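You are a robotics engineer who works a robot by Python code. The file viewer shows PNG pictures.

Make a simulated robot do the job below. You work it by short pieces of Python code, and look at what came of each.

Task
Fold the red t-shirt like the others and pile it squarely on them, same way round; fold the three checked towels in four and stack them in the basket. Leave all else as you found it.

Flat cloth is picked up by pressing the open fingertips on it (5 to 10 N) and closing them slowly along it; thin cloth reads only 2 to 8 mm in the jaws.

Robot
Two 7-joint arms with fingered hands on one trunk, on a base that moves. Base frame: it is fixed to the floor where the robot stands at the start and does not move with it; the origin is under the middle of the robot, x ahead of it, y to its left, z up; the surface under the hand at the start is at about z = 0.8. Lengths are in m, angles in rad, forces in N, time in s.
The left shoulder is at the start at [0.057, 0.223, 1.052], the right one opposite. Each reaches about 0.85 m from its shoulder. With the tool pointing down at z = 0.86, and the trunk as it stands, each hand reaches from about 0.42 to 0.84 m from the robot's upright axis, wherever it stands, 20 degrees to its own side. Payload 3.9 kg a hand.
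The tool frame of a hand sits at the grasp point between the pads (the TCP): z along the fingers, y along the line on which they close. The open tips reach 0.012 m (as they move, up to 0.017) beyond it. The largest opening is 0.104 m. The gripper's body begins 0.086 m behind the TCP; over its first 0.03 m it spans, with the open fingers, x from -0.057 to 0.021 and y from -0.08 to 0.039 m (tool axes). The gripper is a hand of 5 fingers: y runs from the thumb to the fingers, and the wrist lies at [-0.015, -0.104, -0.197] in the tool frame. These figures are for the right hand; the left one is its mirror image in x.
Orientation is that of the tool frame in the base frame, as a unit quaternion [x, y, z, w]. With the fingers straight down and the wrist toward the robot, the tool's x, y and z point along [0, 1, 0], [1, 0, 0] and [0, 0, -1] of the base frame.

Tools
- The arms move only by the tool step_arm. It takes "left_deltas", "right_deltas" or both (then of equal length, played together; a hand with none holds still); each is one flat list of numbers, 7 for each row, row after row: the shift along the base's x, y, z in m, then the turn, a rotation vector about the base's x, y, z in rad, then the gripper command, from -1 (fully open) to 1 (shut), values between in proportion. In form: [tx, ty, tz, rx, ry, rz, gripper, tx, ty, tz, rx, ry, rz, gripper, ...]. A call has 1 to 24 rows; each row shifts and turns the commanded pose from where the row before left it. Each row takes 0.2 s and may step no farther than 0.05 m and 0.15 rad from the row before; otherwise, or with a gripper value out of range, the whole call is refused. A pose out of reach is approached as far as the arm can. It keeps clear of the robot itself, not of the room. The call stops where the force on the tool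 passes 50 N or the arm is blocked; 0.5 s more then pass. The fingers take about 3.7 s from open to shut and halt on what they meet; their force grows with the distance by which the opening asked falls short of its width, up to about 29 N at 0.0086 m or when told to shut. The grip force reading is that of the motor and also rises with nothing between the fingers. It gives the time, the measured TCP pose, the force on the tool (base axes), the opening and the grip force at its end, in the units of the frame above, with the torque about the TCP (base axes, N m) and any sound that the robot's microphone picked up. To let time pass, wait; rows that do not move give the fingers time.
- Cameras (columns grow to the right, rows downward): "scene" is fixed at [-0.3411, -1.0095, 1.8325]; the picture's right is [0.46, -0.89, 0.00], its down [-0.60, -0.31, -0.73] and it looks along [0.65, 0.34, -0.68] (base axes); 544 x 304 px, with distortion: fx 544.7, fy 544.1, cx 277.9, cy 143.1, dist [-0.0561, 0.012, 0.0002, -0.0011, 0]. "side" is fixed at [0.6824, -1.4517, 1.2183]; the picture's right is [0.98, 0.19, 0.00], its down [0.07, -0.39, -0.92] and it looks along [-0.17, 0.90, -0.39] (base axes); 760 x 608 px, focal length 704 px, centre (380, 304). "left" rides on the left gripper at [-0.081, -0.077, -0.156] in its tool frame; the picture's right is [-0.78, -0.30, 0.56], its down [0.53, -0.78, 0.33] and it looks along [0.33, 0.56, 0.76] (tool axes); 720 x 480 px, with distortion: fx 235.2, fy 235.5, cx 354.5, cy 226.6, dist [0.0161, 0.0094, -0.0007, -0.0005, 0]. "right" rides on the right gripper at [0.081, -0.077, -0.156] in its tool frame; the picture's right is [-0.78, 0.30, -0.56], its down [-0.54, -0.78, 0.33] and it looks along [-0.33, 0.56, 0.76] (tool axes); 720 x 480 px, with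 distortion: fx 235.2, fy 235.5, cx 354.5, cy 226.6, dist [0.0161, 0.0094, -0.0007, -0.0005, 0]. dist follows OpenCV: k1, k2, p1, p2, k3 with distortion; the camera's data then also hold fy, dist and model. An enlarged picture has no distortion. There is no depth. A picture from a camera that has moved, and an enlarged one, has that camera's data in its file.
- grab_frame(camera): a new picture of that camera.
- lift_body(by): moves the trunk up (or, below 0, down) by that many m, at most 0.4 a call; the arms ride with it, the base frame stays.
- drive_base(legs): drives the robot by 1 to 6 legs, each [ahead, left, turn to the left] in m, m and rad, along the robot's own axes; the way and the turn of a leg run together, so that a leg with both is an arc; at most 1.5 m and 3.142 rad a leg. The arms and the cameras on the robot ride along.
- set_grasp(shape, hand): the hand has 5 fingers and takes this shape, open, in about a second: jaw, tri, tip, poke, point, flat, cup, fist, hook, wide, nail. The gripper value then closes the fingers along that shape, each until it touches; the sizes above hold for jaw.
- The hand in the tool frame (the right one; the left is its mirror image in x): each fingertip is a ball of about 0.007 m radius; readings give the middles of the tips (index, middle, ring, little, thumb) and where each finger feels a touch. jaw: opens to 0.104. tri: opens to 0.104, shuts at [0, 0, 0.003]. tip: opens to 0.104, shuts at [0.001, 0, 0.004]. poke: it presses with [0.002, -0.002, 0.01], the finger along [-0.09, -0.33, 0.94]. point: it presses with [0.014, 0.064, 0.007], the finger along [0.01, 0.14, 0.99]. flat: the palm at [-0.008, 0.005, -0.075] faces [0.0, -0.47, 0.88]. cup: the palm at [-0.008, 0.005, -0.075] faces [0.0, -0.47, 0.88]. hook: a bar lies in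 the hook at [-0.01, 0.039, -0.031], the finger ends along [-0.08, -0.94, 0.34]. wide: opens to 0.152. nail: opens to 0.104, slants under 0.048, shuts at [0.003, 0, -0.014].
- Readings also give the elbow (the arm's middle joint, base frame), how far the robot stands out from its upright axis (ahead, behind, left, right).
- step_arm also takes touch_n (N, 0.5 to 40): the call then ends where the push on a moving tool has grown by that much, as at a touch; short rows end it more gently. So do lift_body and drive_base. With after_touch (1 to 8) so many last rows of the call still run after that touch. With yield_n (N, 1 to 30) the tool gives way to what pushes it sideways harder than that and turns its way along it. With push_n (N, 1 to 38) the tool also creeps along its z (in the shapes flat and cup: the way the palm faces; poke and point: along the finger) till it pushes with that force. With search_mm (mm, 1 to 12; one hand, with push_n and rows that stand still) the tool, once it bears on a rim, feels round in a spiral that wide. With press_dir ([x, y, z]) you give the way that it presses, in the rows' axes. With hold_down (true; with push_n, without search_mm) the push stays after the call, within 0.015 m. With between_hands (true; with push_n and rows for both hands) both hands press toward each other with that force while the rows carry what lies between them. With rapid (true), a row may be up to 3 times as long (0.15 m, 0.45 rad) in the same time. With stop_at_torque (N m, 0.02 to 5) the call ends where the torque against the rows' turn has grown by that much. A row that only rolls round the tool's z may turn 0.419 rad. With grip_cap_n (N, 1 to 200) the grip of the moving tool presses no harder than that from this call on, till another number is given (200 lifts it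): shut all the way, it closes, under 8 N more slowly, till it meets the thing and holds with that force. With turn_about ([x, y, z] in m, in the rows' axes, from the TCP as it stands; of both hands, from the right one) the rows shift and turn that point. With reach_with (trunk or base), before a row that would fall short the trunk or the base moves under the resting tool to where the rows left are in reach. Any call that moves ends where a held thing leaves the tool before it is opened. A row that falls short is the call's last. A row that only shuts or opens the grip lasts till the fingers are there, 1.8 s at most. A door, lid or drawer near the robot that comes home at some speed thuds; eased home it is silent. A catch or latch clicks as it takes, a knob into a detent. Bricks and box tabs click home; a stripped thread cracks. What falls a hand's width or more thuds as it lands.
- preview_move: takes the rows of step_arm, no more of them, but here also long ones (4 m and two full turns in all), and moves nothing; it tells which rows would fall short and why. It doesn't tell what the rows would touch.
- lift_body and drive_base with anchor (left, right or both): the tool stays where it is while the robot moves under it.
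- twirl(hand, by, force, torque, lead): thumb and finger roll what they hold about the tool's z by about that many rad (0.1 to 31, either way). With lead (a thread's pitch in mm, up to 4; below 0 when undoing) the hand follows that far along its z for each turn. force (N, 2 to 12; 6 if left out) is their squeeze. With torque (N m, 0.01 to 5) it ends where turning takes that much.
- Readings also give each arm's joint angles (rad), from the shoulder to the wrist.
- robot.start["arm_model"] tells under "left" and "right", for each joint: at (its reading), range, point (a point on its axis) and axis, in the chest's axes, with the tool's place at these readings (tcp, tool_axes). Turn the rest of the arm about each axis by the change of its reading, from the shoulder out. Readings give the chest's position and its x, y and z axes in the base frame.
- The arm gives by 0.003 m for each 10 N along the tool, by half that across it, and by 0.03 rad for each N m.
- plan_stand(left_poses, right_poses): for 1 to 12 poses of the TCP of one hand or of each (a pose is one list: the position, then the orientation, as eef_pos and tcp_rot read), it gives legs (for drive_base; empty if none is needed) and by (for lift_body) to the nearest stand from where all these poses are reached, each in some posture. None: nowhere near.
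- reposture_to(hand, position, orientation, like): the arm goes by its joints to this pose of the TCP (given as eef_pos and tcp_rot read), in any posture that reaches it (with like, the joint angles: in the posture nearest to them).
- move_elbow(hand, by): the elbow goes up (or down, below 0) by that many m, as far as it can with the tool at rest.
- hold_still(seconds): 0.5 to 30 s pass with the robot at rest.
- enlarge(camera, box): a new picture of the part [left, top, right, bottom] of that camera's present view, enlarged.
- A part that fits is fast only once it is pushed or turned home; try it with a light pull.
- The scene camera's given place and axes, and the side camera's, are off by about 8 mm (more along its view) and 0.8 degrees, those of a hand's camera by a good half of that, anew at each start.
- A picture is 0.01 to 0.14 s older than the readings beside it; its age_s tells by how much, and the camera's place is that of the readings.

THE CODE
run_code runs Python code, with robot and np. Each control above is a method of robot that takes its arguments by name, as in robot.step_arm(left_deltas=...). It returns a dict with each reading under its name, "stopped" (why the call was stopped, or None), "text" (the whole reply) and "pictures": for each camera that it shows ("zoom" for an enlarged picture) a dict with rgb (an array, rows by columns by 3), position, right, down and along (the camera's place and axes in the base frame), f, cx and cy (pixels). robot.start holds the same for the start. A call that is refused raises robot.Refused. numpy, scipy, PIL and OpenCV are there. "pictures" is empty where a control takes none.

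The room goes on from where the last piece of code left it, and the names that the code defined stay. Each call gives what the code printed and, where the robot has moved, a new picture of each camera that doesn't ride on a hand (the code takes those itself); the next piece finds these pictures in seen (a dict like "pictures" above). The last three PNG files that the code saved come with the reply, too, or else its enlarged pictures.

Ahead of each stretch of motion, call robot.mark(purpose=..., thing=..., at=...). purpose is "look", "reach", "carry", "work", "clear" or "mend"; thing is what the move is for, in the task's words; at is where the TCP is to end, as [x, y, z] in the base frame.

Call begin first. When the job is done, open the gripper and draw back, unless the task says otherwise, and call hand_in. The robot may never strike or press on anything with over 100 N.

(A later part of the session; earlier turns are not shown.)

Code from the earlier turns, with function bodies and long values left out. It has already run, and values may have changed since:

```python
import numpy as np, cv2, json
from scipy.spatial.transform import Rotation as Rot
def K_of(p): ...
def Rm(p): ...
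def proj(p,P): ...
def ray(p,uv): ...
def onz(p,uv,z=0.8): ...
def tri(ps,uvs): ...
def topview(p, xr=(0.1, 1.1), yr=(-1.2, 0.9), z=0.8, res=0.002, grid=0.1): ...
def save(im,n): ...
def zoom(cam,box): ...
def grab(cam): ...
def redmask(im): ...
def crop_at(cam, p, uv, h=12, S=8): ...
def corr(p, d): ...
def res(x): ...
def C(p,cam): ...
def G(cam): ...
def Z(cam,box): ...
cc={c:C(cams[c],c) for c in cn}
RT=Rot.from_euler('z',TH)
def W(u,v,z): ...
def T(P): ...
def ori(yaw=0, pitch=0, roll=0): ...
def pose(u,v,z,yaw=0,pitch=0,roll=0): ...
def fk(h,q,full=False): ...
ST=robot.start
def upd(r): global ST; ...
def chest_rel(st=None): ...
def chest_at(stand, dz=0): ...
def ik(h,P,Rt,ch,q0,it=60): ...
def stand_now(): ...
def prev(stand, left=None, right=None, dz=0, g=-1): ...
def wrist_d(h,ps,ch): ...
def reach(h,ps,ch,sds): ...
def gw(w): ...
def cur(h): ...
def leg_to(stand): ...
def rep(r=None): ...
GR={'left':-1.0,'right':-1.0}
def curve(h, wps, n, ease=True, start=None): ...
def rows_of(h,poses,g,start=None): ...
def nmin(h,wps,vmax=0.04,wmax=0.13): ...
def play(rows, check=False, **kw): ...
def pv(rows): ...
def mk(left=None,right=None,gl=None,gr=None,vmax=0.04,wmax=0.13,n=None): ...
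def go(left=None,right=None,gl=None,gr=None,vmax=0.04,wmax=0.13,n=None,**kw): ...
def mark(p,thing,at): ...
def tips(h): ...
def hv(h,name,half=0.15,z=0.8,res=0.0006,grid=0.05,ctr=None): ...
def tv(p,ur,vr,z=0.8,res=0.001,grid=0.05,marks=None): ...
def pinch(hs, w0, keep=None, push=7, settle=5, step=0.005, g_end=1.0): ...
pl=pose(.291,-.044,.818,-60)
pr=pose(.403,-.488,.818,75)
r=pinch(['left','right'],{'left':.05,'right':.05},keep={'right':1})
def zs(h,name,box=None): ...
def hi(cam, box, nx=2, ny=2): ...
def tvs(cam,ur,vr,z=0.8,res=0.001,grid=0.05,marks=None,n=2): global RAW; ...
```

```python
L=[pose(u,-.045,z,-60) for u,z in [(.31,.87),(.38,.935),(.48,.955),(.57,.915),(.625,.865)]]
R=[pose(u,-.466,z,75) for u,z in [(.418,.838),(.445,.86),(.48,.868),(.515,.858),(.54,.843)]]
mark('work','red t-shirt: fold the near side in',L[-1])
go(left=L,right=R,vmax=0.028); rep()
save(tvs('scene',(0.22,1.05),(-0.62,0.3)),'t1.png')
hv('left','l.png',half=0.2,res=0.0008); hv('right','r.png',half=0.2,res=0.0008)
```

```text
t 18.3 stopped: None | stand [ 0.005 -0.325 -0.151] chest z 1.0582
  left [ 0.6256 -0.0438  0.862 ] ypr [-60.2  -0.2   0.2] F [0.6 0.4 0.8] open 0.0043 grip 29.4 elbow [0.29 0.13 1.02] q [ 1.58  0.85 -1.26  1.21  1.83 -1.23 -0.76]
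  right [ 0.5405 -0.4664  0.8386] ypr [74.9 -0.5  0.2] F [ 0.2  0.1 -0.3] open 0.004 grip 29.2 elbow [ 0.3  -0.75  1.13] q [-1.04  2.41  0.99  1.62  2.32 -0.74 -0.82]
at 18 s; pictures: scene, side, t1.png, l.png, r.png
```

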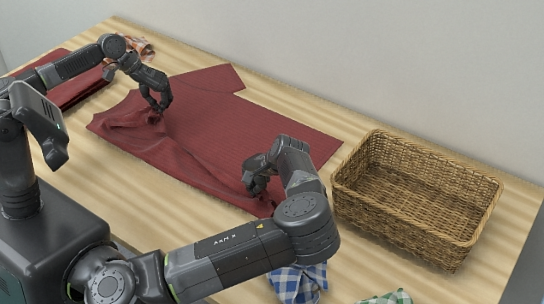

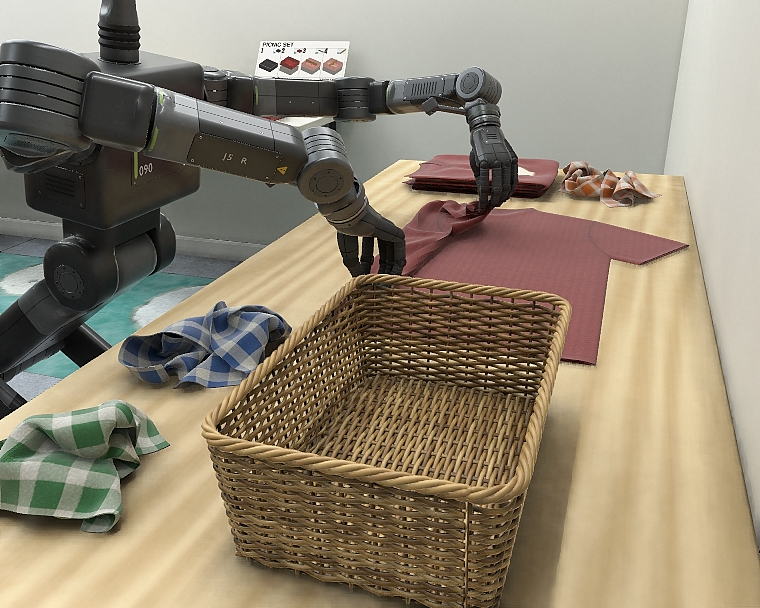

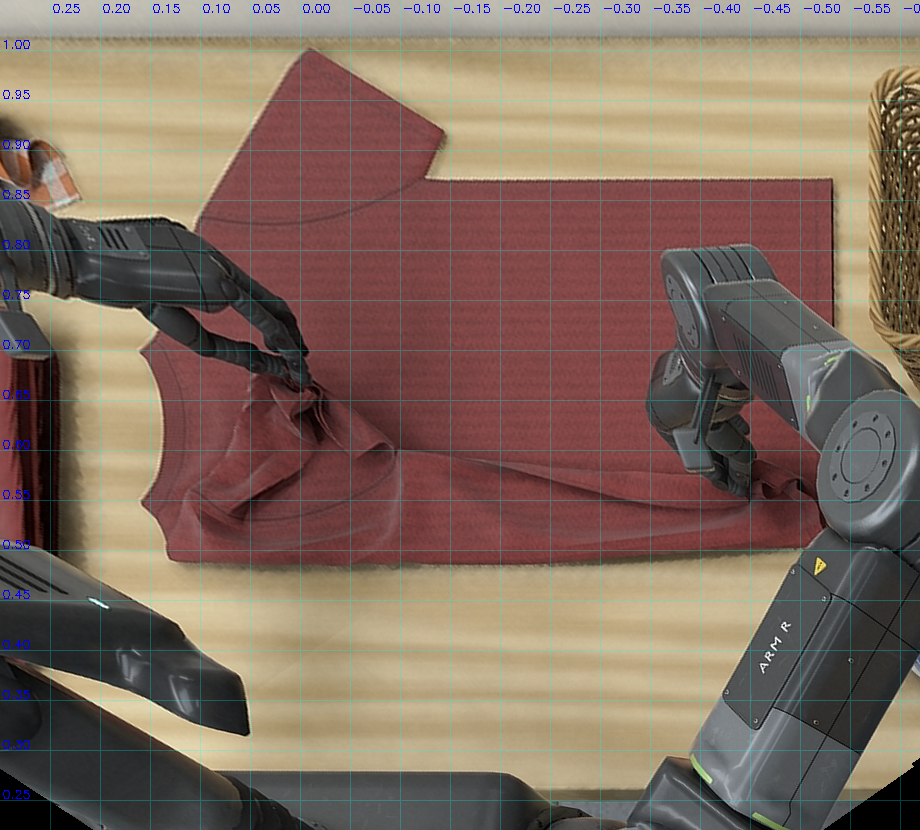

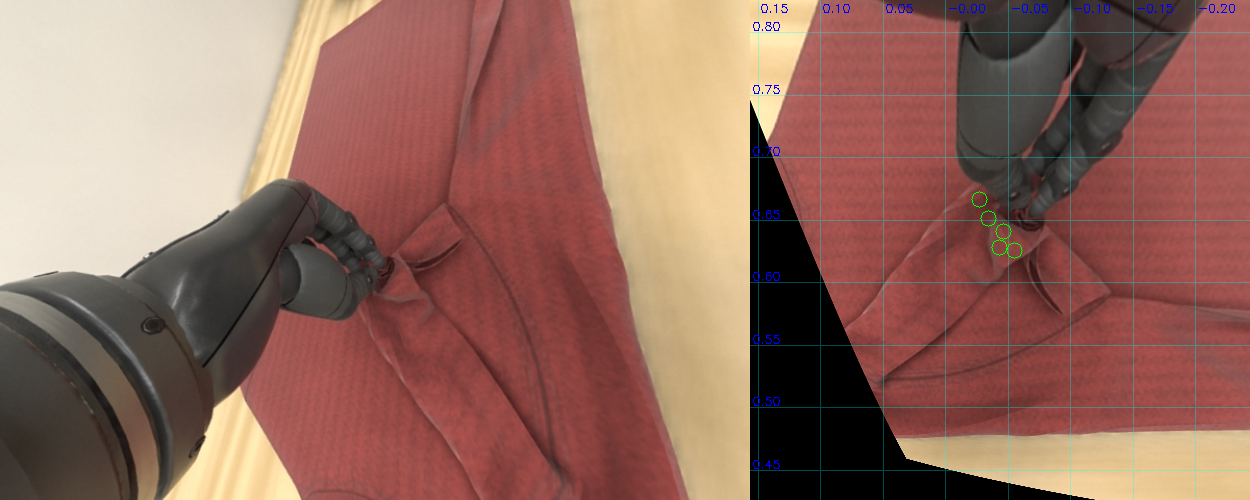

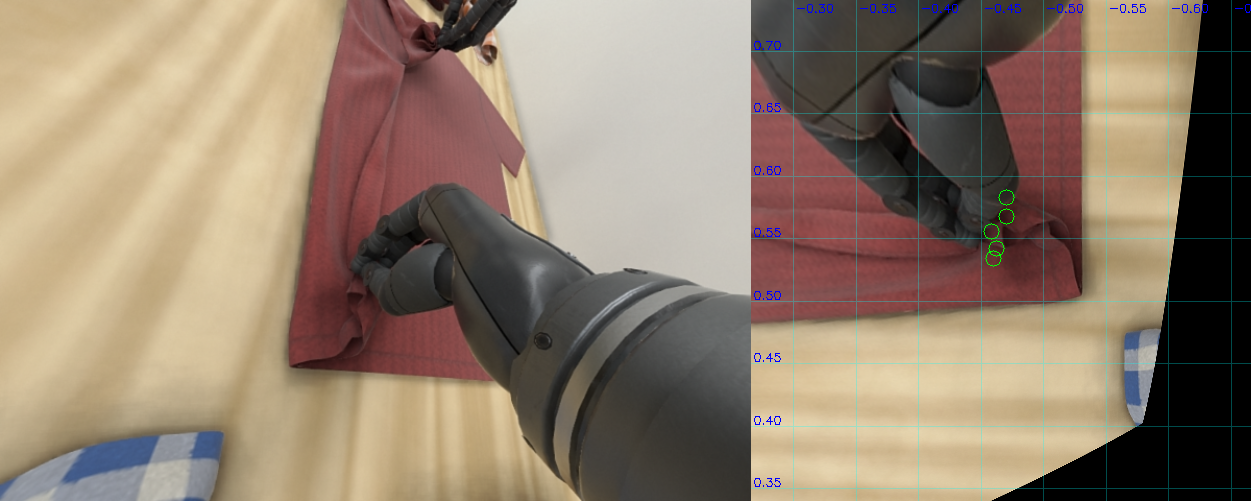

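```python
pl=pose(.652,-.045,.828,-60); pr=pose(.542,-.468,.824,75)
mark('work','red t-shirt: lay the near side down',pl)
go(left=[pl],right=[pr],vmax=0.015); rep()
mark('clear','red t-shirt',pose(.69,-.045,.88,-60))
rows=mk(left=[pose(.654,-.045,.829,-60)],right=[pose(.544,-.47,.825,75)],gl=gw(.035),gr=gw(.035),n=6)
play(rows); rep()
zs('left','l.png',[240,130,520,400]); zs('right','r.png',[220,150,480,400])
```

```text
t 19.6 stopped: None | stand [ 0.005 -0.325 -0.151] chest z 1.0582
  left [ 0.6521 -0.0456  0.8282] ypr [-60.2  -0.2   0.2] F [ 0.  -0.1  0.6] open 0.0043 grip 29.2 elbow [0.31 0.11 1.01] q [ 1.54  0.75 -1.25  1.04  1.83 -1.21 -0.87]
  right [ 0.5419 -0.4677  0.8249] ypr [75.1 -0.   0.1] F [0.5 0.1 0.4] open 0.004 grip 29.2 elbow [ 0.31 -0.76  1.12] q [-1.08  2.41  1.    1.61  2.32 -0.71 -0.85]
t 22.2 stopped: None | stand [ 0.005 -0.325 -0.151] chest z 1.0582
  left [ 0.6542 -0.0452  0.8295] ypr [-59.9   0.1  -0.2] F [0.3 0.6 0.5] open 0.0356 grip 0.1 elbow [0.32 0.11 1.01] q [ 1.54  0.75 -1.25  1.02  1.83 -1.21 -0.87]
  right [ 0.5434 -0.4702  0.8243] ypr [75.3 -0.   0.2] F [0.2 0.1 0.2] open 0.0218 grip 1.2 elbow [ 0.31 -0.76  1.12] q [-1.09  2.4   1.    1.6   2.32 -0.72 -0.86]
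at 22 s; pictures: scene, side, l.png, r.png
```

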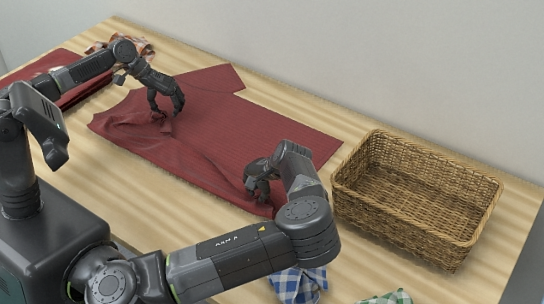

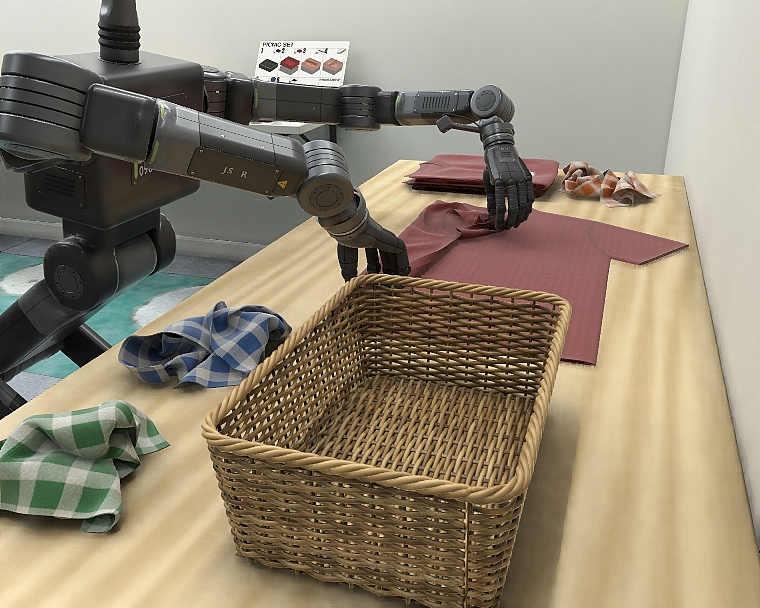

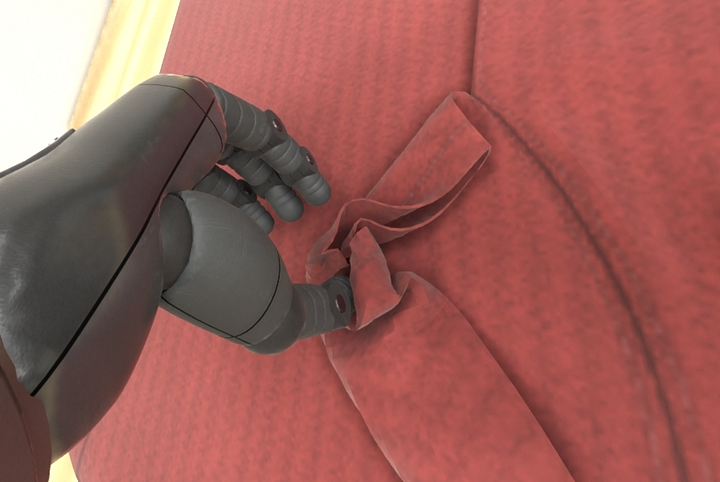

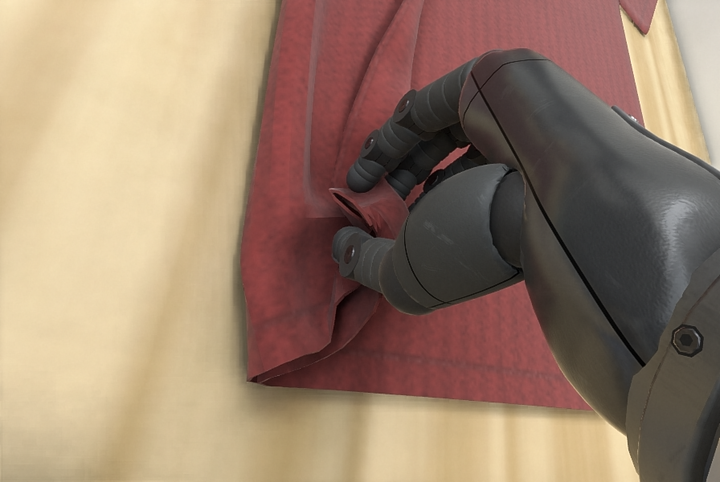

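```python
L=[pose(.68,-.045,.824,-60),pose(.725,-.045,.824,-60),pose(.76,-.045,.88,-45)]
R=[pose(.565,-.475,.822,75),pose(.605,-.478,.822,75),pose(.625,-.47,.88,60)]
mark('work','red t-shirt: smooth the near flap',L[-1])
rows=mk(left=L,right=R,gl=gw(.035),gr=gw(.035),vmax=0.016); print(pv(rows))
```

```text
[('left hand would fall short', 'row 7, 8, 9, 11 (row 7: the arm is stretched; short by 0.008 m and 0.0 rad; the last pose is in reach with the trunk moved by -0.05 m; with reach_with the robot looks for a place from which the rows are in reach)')]
at 22 s; pictures: scene, side
```

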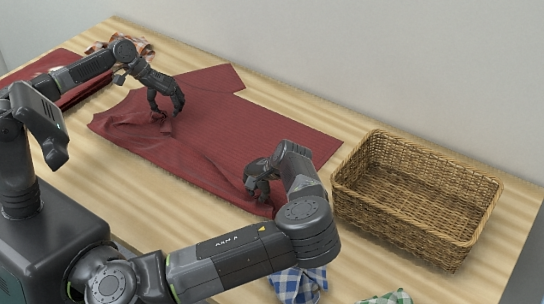

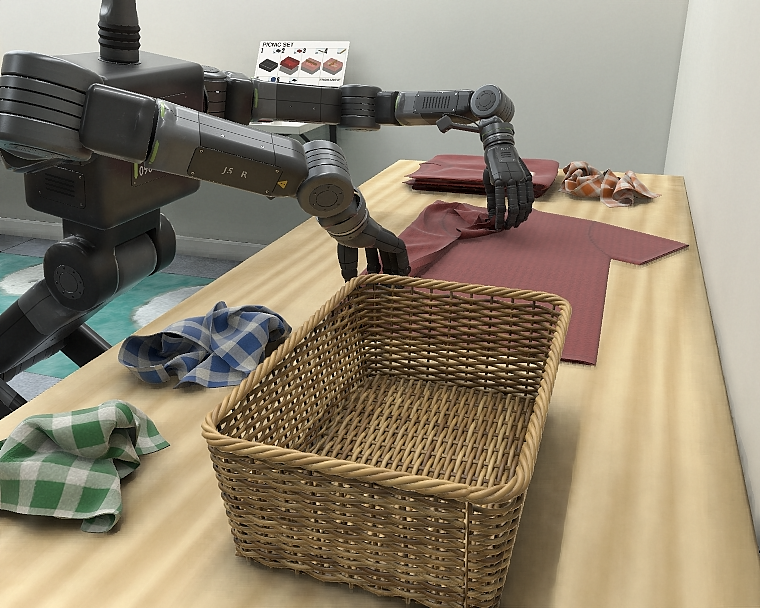

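```python
sc,sd=cc['scene'],cc['side']
for n_,a,b in [('near-left',(333,179),(357,278)),('far-left',(377,130),(568,299)),('far-right',(503,182),(520,497)),('near-right',(465,246),(206,430))]:
    X,e=tri([sc,sd],[a,b]); print(n_,np.round(T(X),3),np.round(e,1))
L=[pose(.68,-.045,.824,-55,0,8),pose(.725,-.045,.824,-45,0,18),pose(.74,-.045,.88,-35,0,18)]
R=[pose(.565,-.475,.822,75),pose(.605,-.478,.822,70),pose(.615,-.465,.88,55)]
mark('work','red t-shirt: smooth the near flap',L[-1])
go(left=L,right=R,gl=gw(.035),gr=gw(.035),vmax=0.016); rep()
save(tvs('scene',(0.4,1.05),(-0.62,0.3)),'t1.png')
hv('left','l.png',half=0.2,res=0.0008); hv('right','r.png',half=0.2,res=0.0008)
```

```text
near-left [ 0.605 -0.644  0.93 ] [1.5 3.1]
far-left [ 0.835 -0.64   0.925] [1.1 2.6]
far-right [ 0.837 -0.971  0.922] [0.7 2.5]
near-right [ 0.604 -0.965  0.923] [0.3 0.7]
t 26.0 stopped: None | stand [ 0.005 -0.325 -0.151] chest z 1.0593
  left [ 0.7398 -0.0449  0.8791] ypr [-34.9   0.1  17.9] F [0.7 0.2 0.4] open 0.0356 grip 0.0 elbow [0.34 0.08 1.04] q [ 1.69  0.64 -1.4   1.05  1.32 -0.98 -0.27]
  right [ 0.6149 -0.4645  0.8797] ypr [55.   0.3 -0. ] F [ 0.1  0.5 -0.1] open 0.0191 grip 1.1 elbow [ 0.32 -0.72  1.17] q [-0.95  2.55  0.9   1.43  2.34 -0.65 -0.52]
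at 26 s; pictures: scene, side, t1.png, l.png, r.png
```

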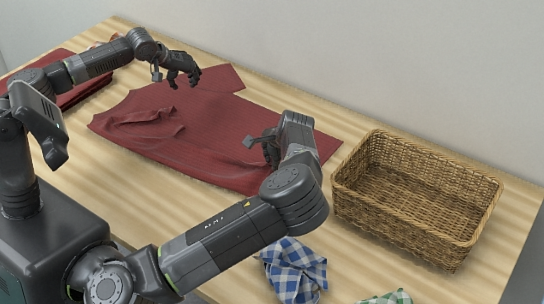

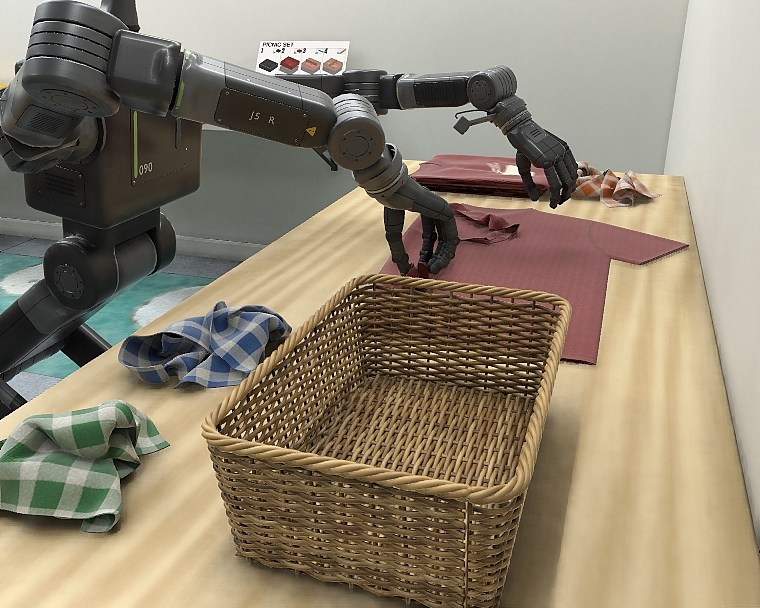

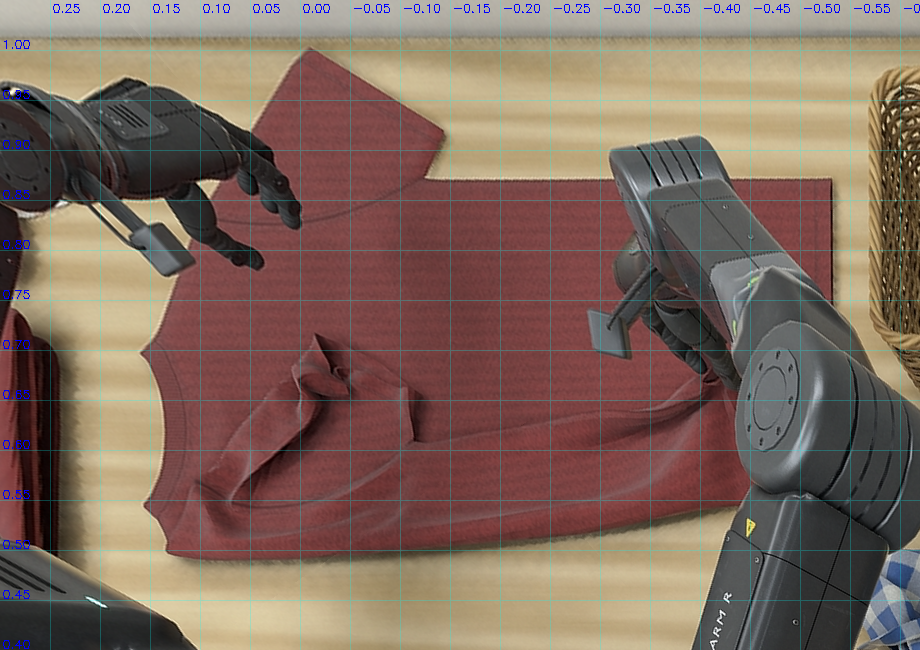

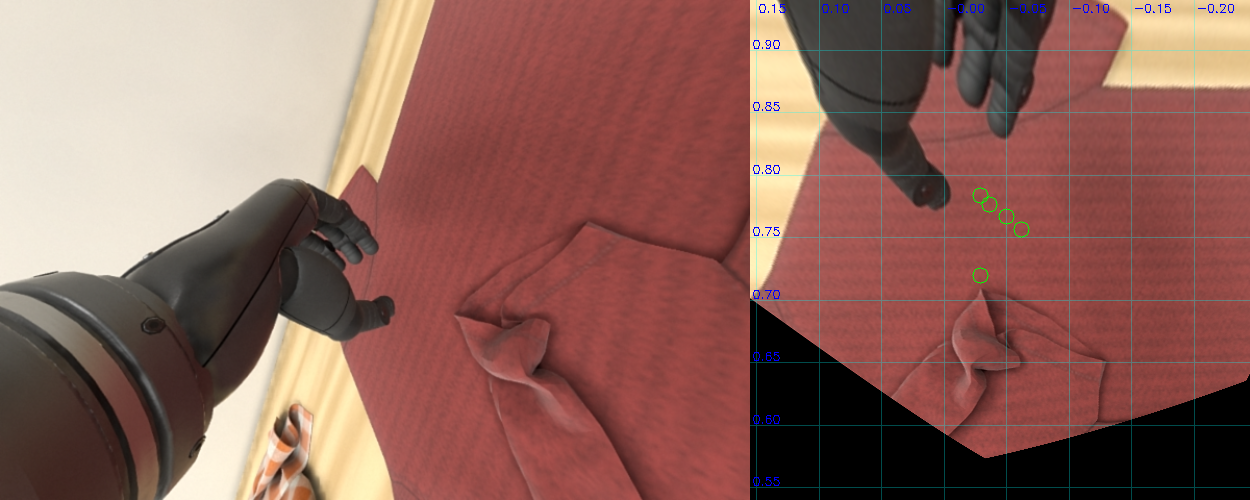

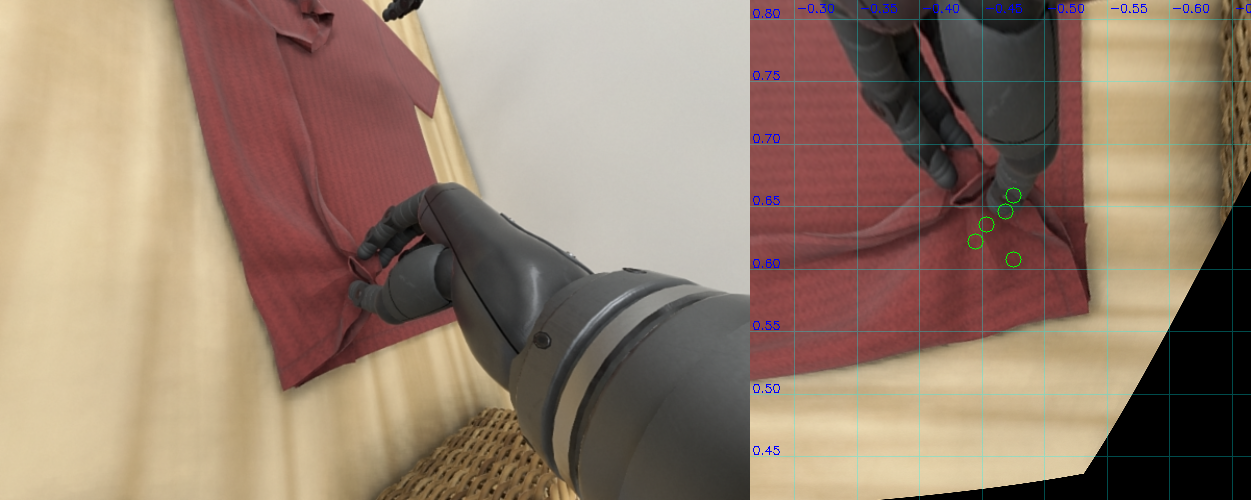

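```python
print(ST['right_fingertips']); print([ (k,v) for k,v in ST.items() if k.startswith('right') ])
zs('right','r.png',[300,200,430,330])
z=Z('side',[360,190,480,290]); save(z['rgb'],'z.png')
```

```text
[[0.0057, 0.0203, 0.0036], [-0.0106, 0.0207, 0.0034], [-0.0278, 0.0144, -0.0002], [-0.0422, 0.0161, -0.0127], [0.0004, -0.0133, 0.003]]
[('right_eef_pos', [0.5433, -0.5465, 0.8797]), ('right_tcp_rot', [0.367, 0.93, 0.002, 0.001]), ('right_ft_force', [0.2, 0.5, -0.1]), ('right_ft_torque', [-0.05, 0.04, 0.01]), ('right_opening', 0.0191), ('right_grip_force', 1.1), ('right_shape', 'jaw'), ('right_fingertips', [[0.0057, 0.0203, 0.0036], [-0.0106, 0.0207, 0.0034], [-0.0278, 0.0144, -0.0002], [-0.0422, 0.0161, -0.0127], [0.0004, -0.0133, 0.003]]), ('right_joint angles', [-0.953, 2.552, 0.897, 1.433, 2.344, -0.648, -0.522]), ('right_elbow', [0.215, -0.755, 1.166]), ("right joints allow a turn about the tool's z of", [0.175, -0.349])]
at 26 s; pictures: r.png, z.png
```

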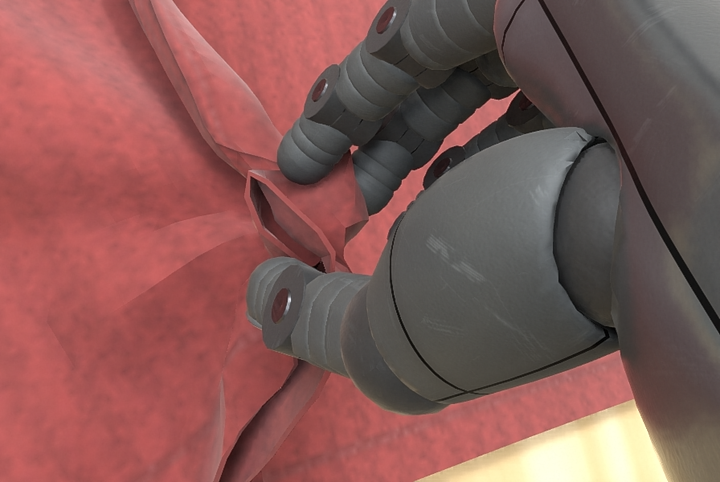

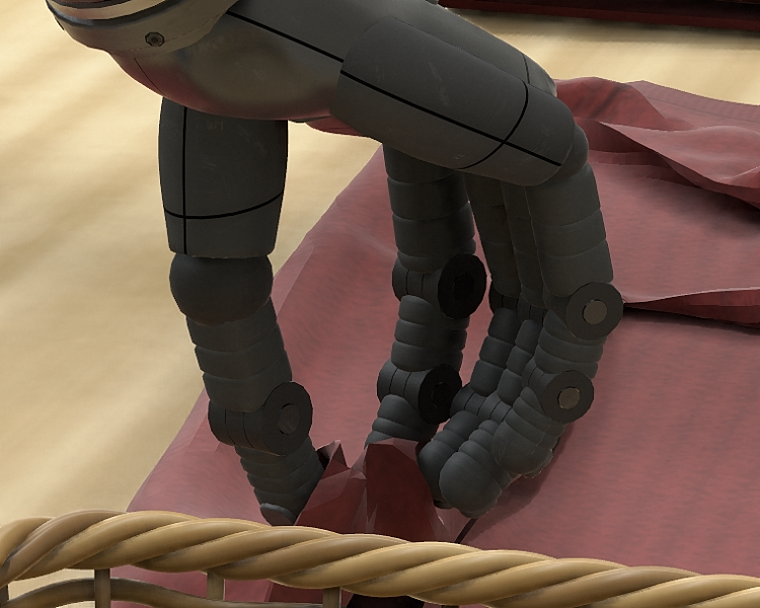

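```python
R=[pose(.54,-.466,.880,66),pose(.484,-.468,.853,75),pose(.495,-.47,.835,75),pose(.52,-.472,.826,75)]
mark('mend','red t-shirt: near crease at the hem',R[-1])
go(right=R,gr=gw(.015),vmax=0.02); rep()
hv('right','r0.png',half=0.2,res=0.0008)
play({'right':np.array([[0,0,0,0,0,0,gw(.065)]])}); rep()
hv('right','r.png',half=0.2,res=0.0008)
zs('right','r2.png',[220,150,480,400])
```

```text
t 29.5 stopped: None | stand [ 0.005 -0.325 -0.151] chest z 1.0593
  left [ 0.7397 -0.0451  0.8796] ypr [-35.    0.2  17.8] F [0.7 0.3 0.4] open 0.0356 grip 0.0 elbow [0.34 0.08 1.04] q [ 1.69  0.64 -1.4   1.05  1.32 -0.98 -0.27]
  right [ 0.5206 -0.4726  0.8263] ypr [75.   0.  -0.2] F [0. 0. 0.] open 0.0132 grip 0.9 elbow [ 0.29 -0.77  1.13] q [-1.03  2.36  0.95  1.71  2.28 -0.67 -0.81]
t 30.8 stopped: None | stand [ 0.005 -0.325 -0.151] chest z 1.0593
  left [ 0.7396 -0.0451  0.8795] ypr [-35.    0.2  17.8] F [0.7 0.3 0.4] open 0.0356 grip 0.1 elbow [0.34 0.08 1.04] q [ 1.69  0.64 -1.4   1.05  1.32 -0.98 -0.27]
  right [ 0.5205 -0.4725  0.8264] ypr [75.   0.  -0.2] F [ 0.  -0.1  0. ] open 0.0647 grip 0.0 elbow [ 0.29 -0.77  1.13] q [-1.03  2.36  0.95  1.71  2.28 -0.67 -0.81]
at 31 s; pictures: scene, side, r0.png, r.png, r2.png
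```

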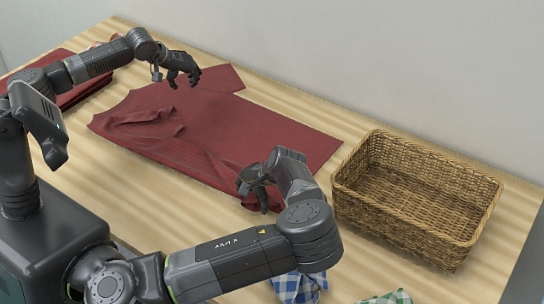

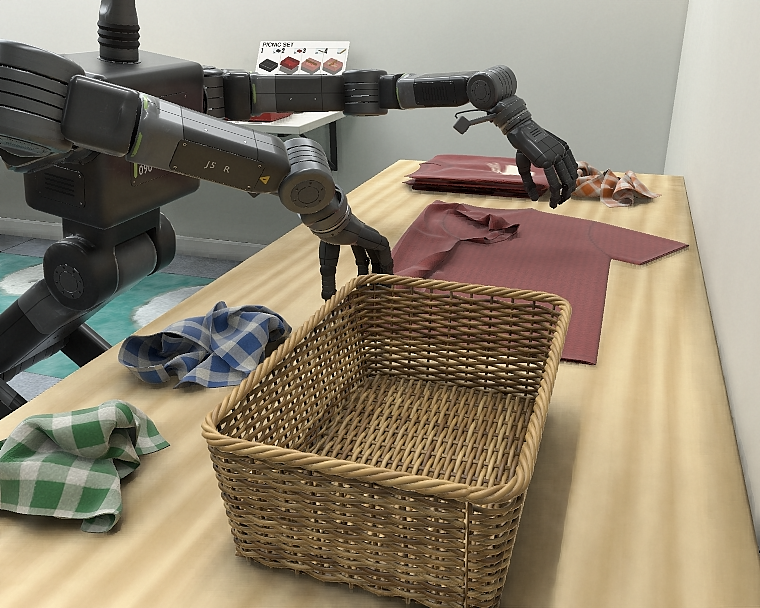

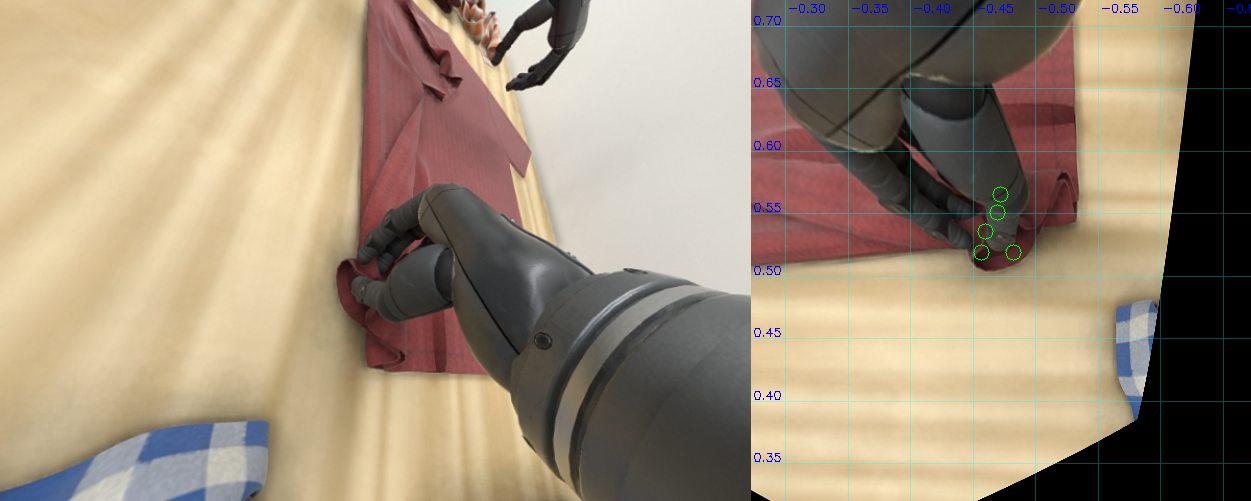

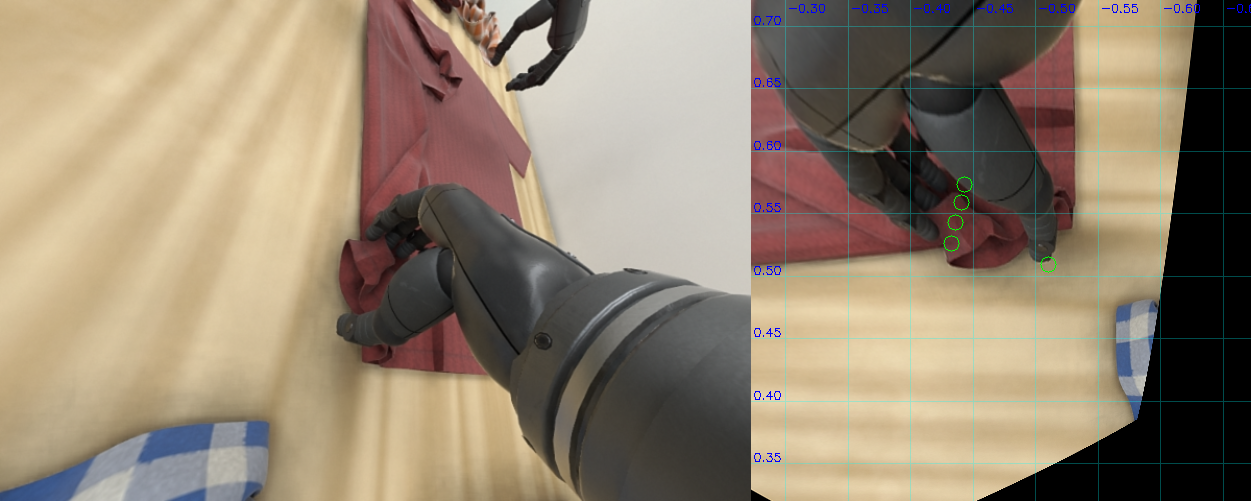

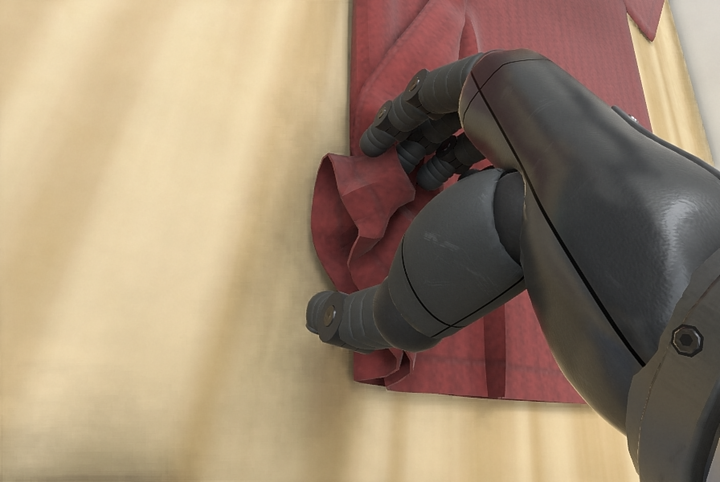

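```python
R=[pose(.52,-.475,.87,75),pose(.45,-.54,.95,50)]
mark('clear','red t-shirt',R[-1])
go(right=R); rep()
p=hv('right','r.png',half=0.25,res=0.0009,ctr=(0.63,-0.4))
save(tvs('scene',(0.4,1.05),(-0.62,0.3)),'t1.png')
z=zs('right','r2.png',[270,60,470,260])
```

```text
t 32.8 stopped: None | stand [ 0.005 -0.325 -0.151] chest z 1.0587
  left [ 0.74   -0.0454  0.8791] ypr [-35.    0.1  17.9] F [ 0.7 -0.   0.4] open 0.0356 grip 0.1 elbow [0.34 0.08 1.05] q [ 1.71  0.64 -1.44  1.04  1.35 -0.96 -0.27]
  right [ 0.4503 -0.5395  0.9493] ypr [49.9  0.   0.3] F [ 0.1 -0.3 -0.1] open 0.0647 grip 0.0 elbow [ 0.16 -0.82  1.2 ] q [-0.36  2.11  0.63  2.08  2.09 -0.74 -0.16]
at 33 s; pictures: scene, side, r.png, t1.png, r2.png
```

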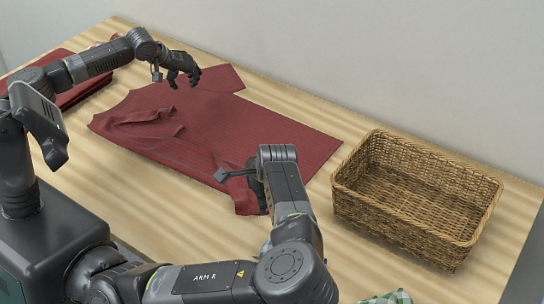

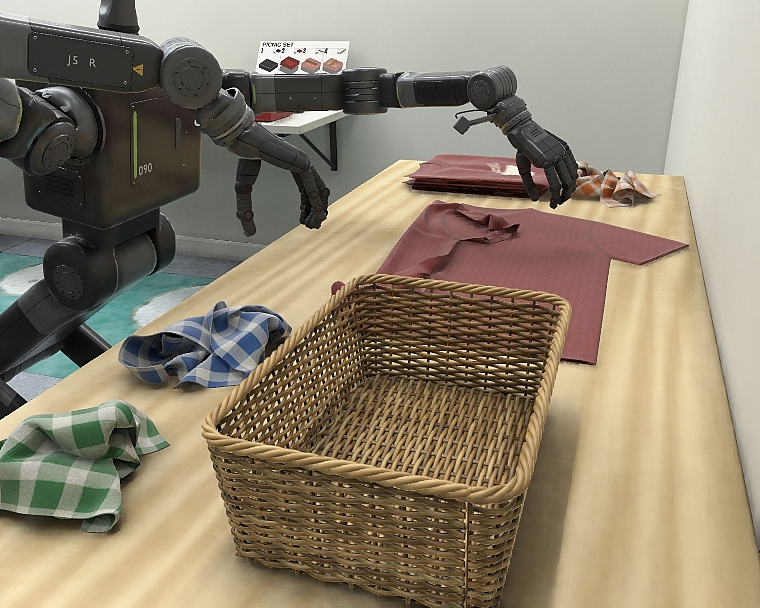

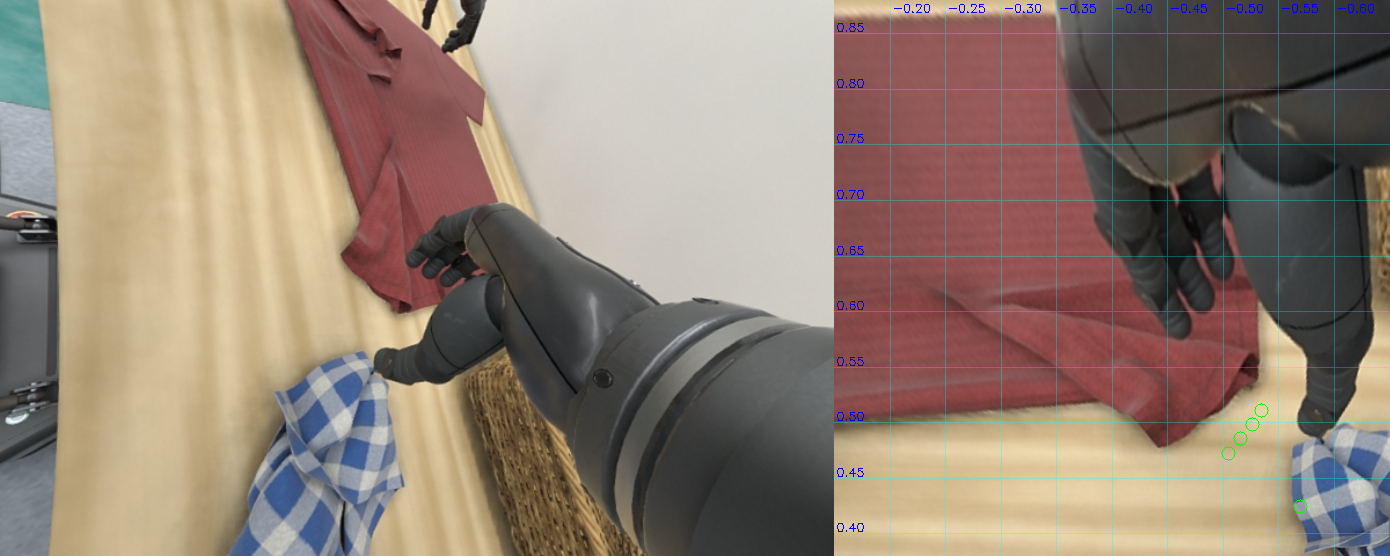

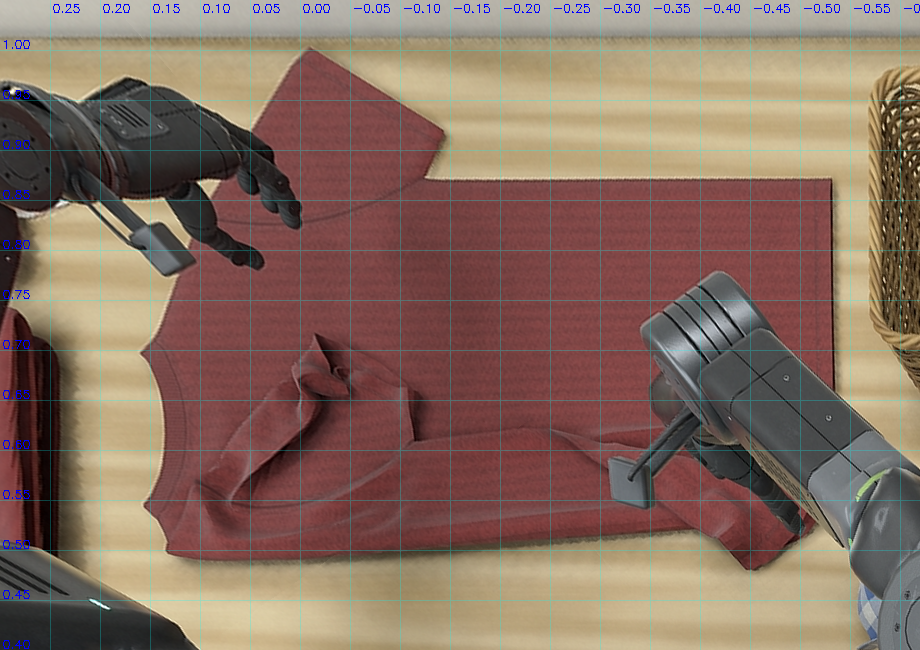

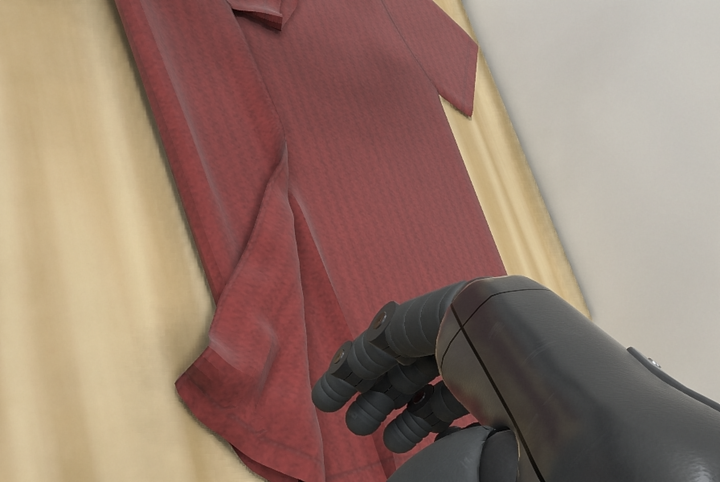

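```python
z=zs('left','l.png',[400,200,700,480])
z2=Z('side',[400,180,540,290]); save(z2['rgb'],'z2.png')
z3=Z('scene',[80,85,200,160]); save(cv2.resize(z3['rgb'],None,fx=2,fy=2,interpolation=cv2.INTER_CUBIC),'z3.png')
```

```text
at 33 s; pictures: l.png, z2.png, z3.png
```

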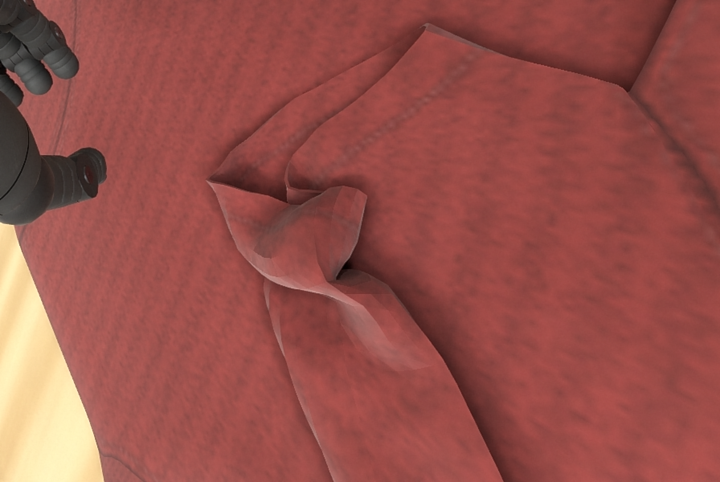

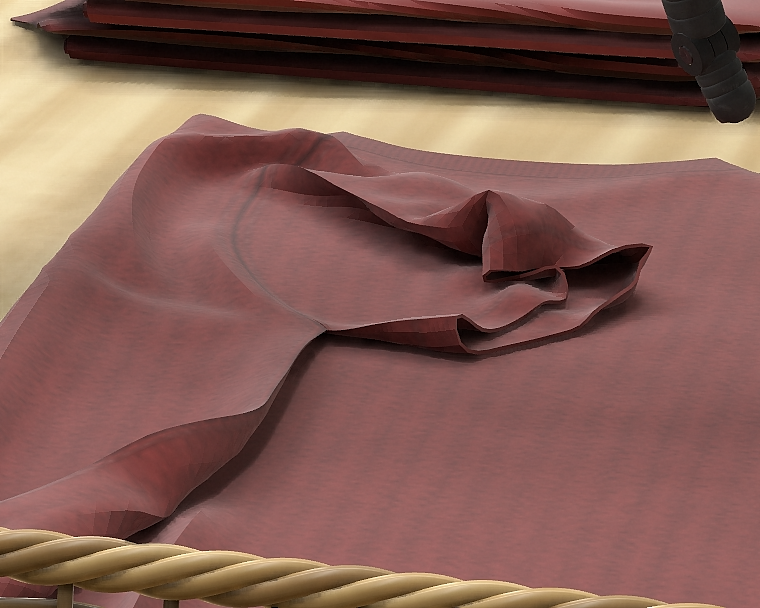

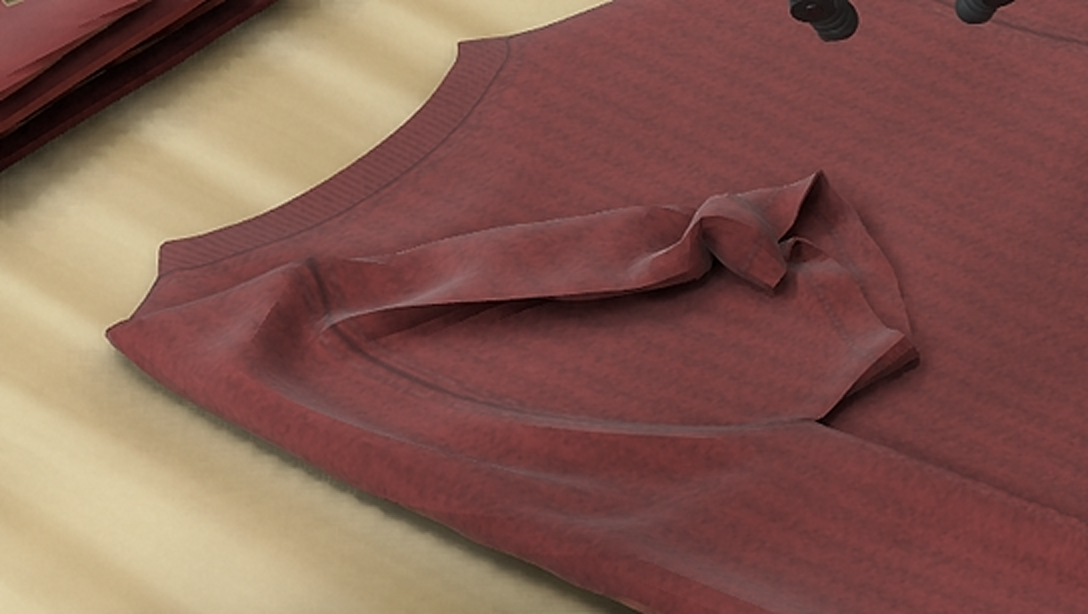

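```python
for nm,a,b,c_ in [('J',(358,190),(484,277),(778/2,288/2)),('outer',(208,180),(652,245),(820/2,172/2)),('I',(426,24),(458,317),(898/2,328/2)),('top',(335,281),(489,191),(697/2,207/2)),('H',(630,92),(325,331),(820/2,422/2))]:
    X,e=tri([z,z2,z3],[a,b,c_]); print(nm,np.round(T(X),3),np.round(e,1))
zr=Z('right',[270,170,420,290]); save(zr['rgb'],'r.png')
z4=Z('scene',[200,165,290,225]); save(z4['rgb'],'z4.png')
z5=Z('side',[300,240,420,320]); save(z5['rgb'],'z5.png')
```

```text
J [ 0.646 -0.064  0.814] [2.8 1.7 1.5]
outer [ 0.698 -0.037  0.822] [2.8 5.3 1. ]
I [ 0.647 -0.124  0.82 ] [6.2 5.4 3.3]
top [ 0.64  -0.036  0.839] [10.4  5.9  4. ]
H [ 0.603 -0.122  0.808] [4.8 2.  2.1]
at 33 s; pictures: r.png, z4.png, z5.png
```

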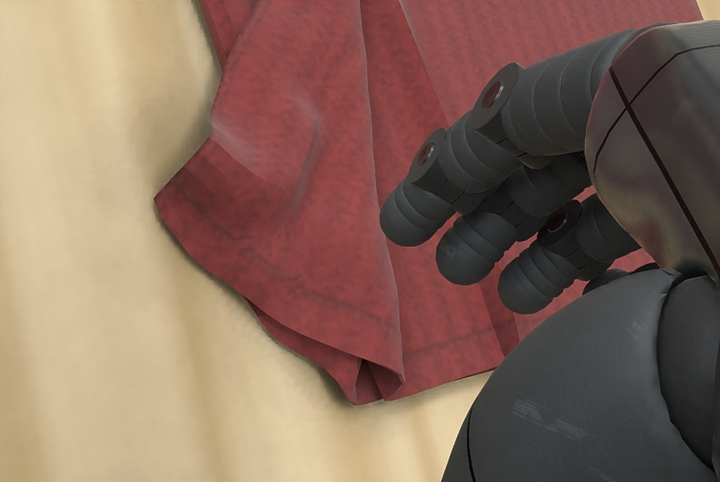

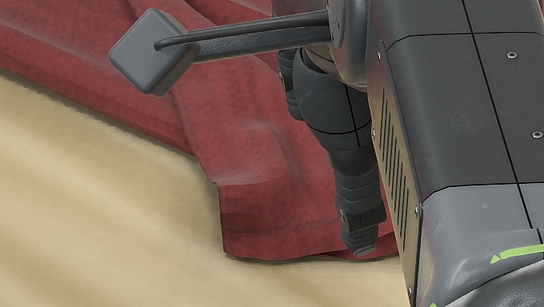

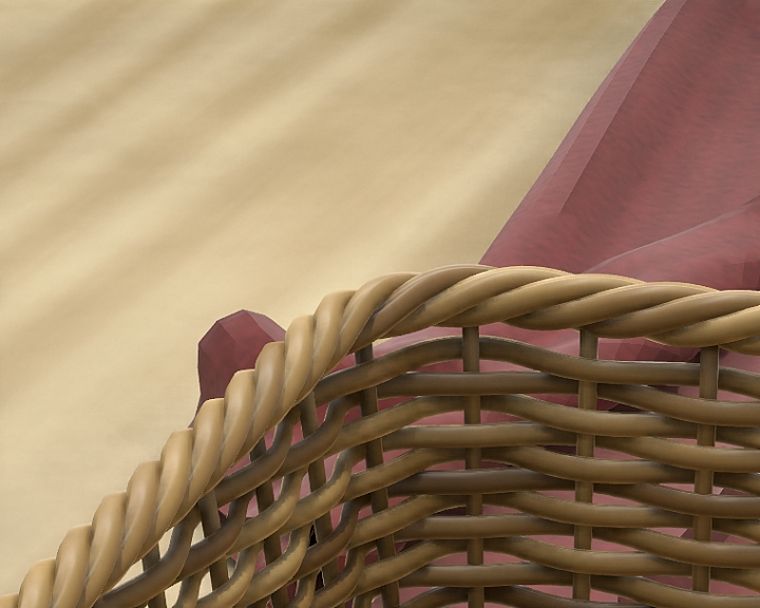

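```python
pl=pose(.646,-.056,.86,-10); pr=pose(.485,-.448,.845,5)
mark('mend','red t-shirt: sleeve tip and hem corner',pr)
upd(robot.set_grasp(shape='tip',hand='left')); upd(robot.set_grasp(shape='tip',hand='right')); GR.update(left=-1,right=-1)
go(left=[pose(.68,-.052,.885,-20,0,6),pl],right=[pr],gl=gw(.04),gr=gw(.026),n=10); rep()
print(ST['left_fingertips'],ST['right_fingertips'])
hv('left','l.png',half=0.12,res=0.0005,z=0.815); hv('right','r.png',half=0.12,res=0.0005,z=0.803)
```

```text
t 37.7 stopped: None | stand [ 0.005 -0.325 -0.151] chest z 1.0588
  left [ 0.6457 -0.0552  0.8602] ypr [-9.9  0.1  0.1] F [0.6 0.6 0.4] open 0.038 grip 0.1 elbow [0.29 0.14 1.04] q [ 1.66  0.88 -1.44  1.52  1.21 -1.07  0.53]
  right [ 0.4847 -0.4471  0.8456] ypr [ 5.  -0.2 -0.1] F [ 0.  -0.2  0. ] open 0.0248 grip 0.1 elbow [ 0.3  -0.73  1.19] q [-0.85  2.52  0.89  2.18  1.03 -0.99  1.66]
[[0.0002, 0.0272, 0.004], [0.0093, -0.0041, -0.0481], [0.0251, -0.007, -0.0555], [0.0369, -0.0083, -0.0618], [0.0003, -0.0274, 0.0037]] [[0.0007, 0.0165, 0.0028], [-0.009, -0.0046, -0.0472], [-0.025, -0.008, -0.0551], [-0.0371, -0.0093, -0.0611], [0.0001, -0.0193, 0.003]]
at 38 s; pictures: scene, side, l.png, r.png
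```

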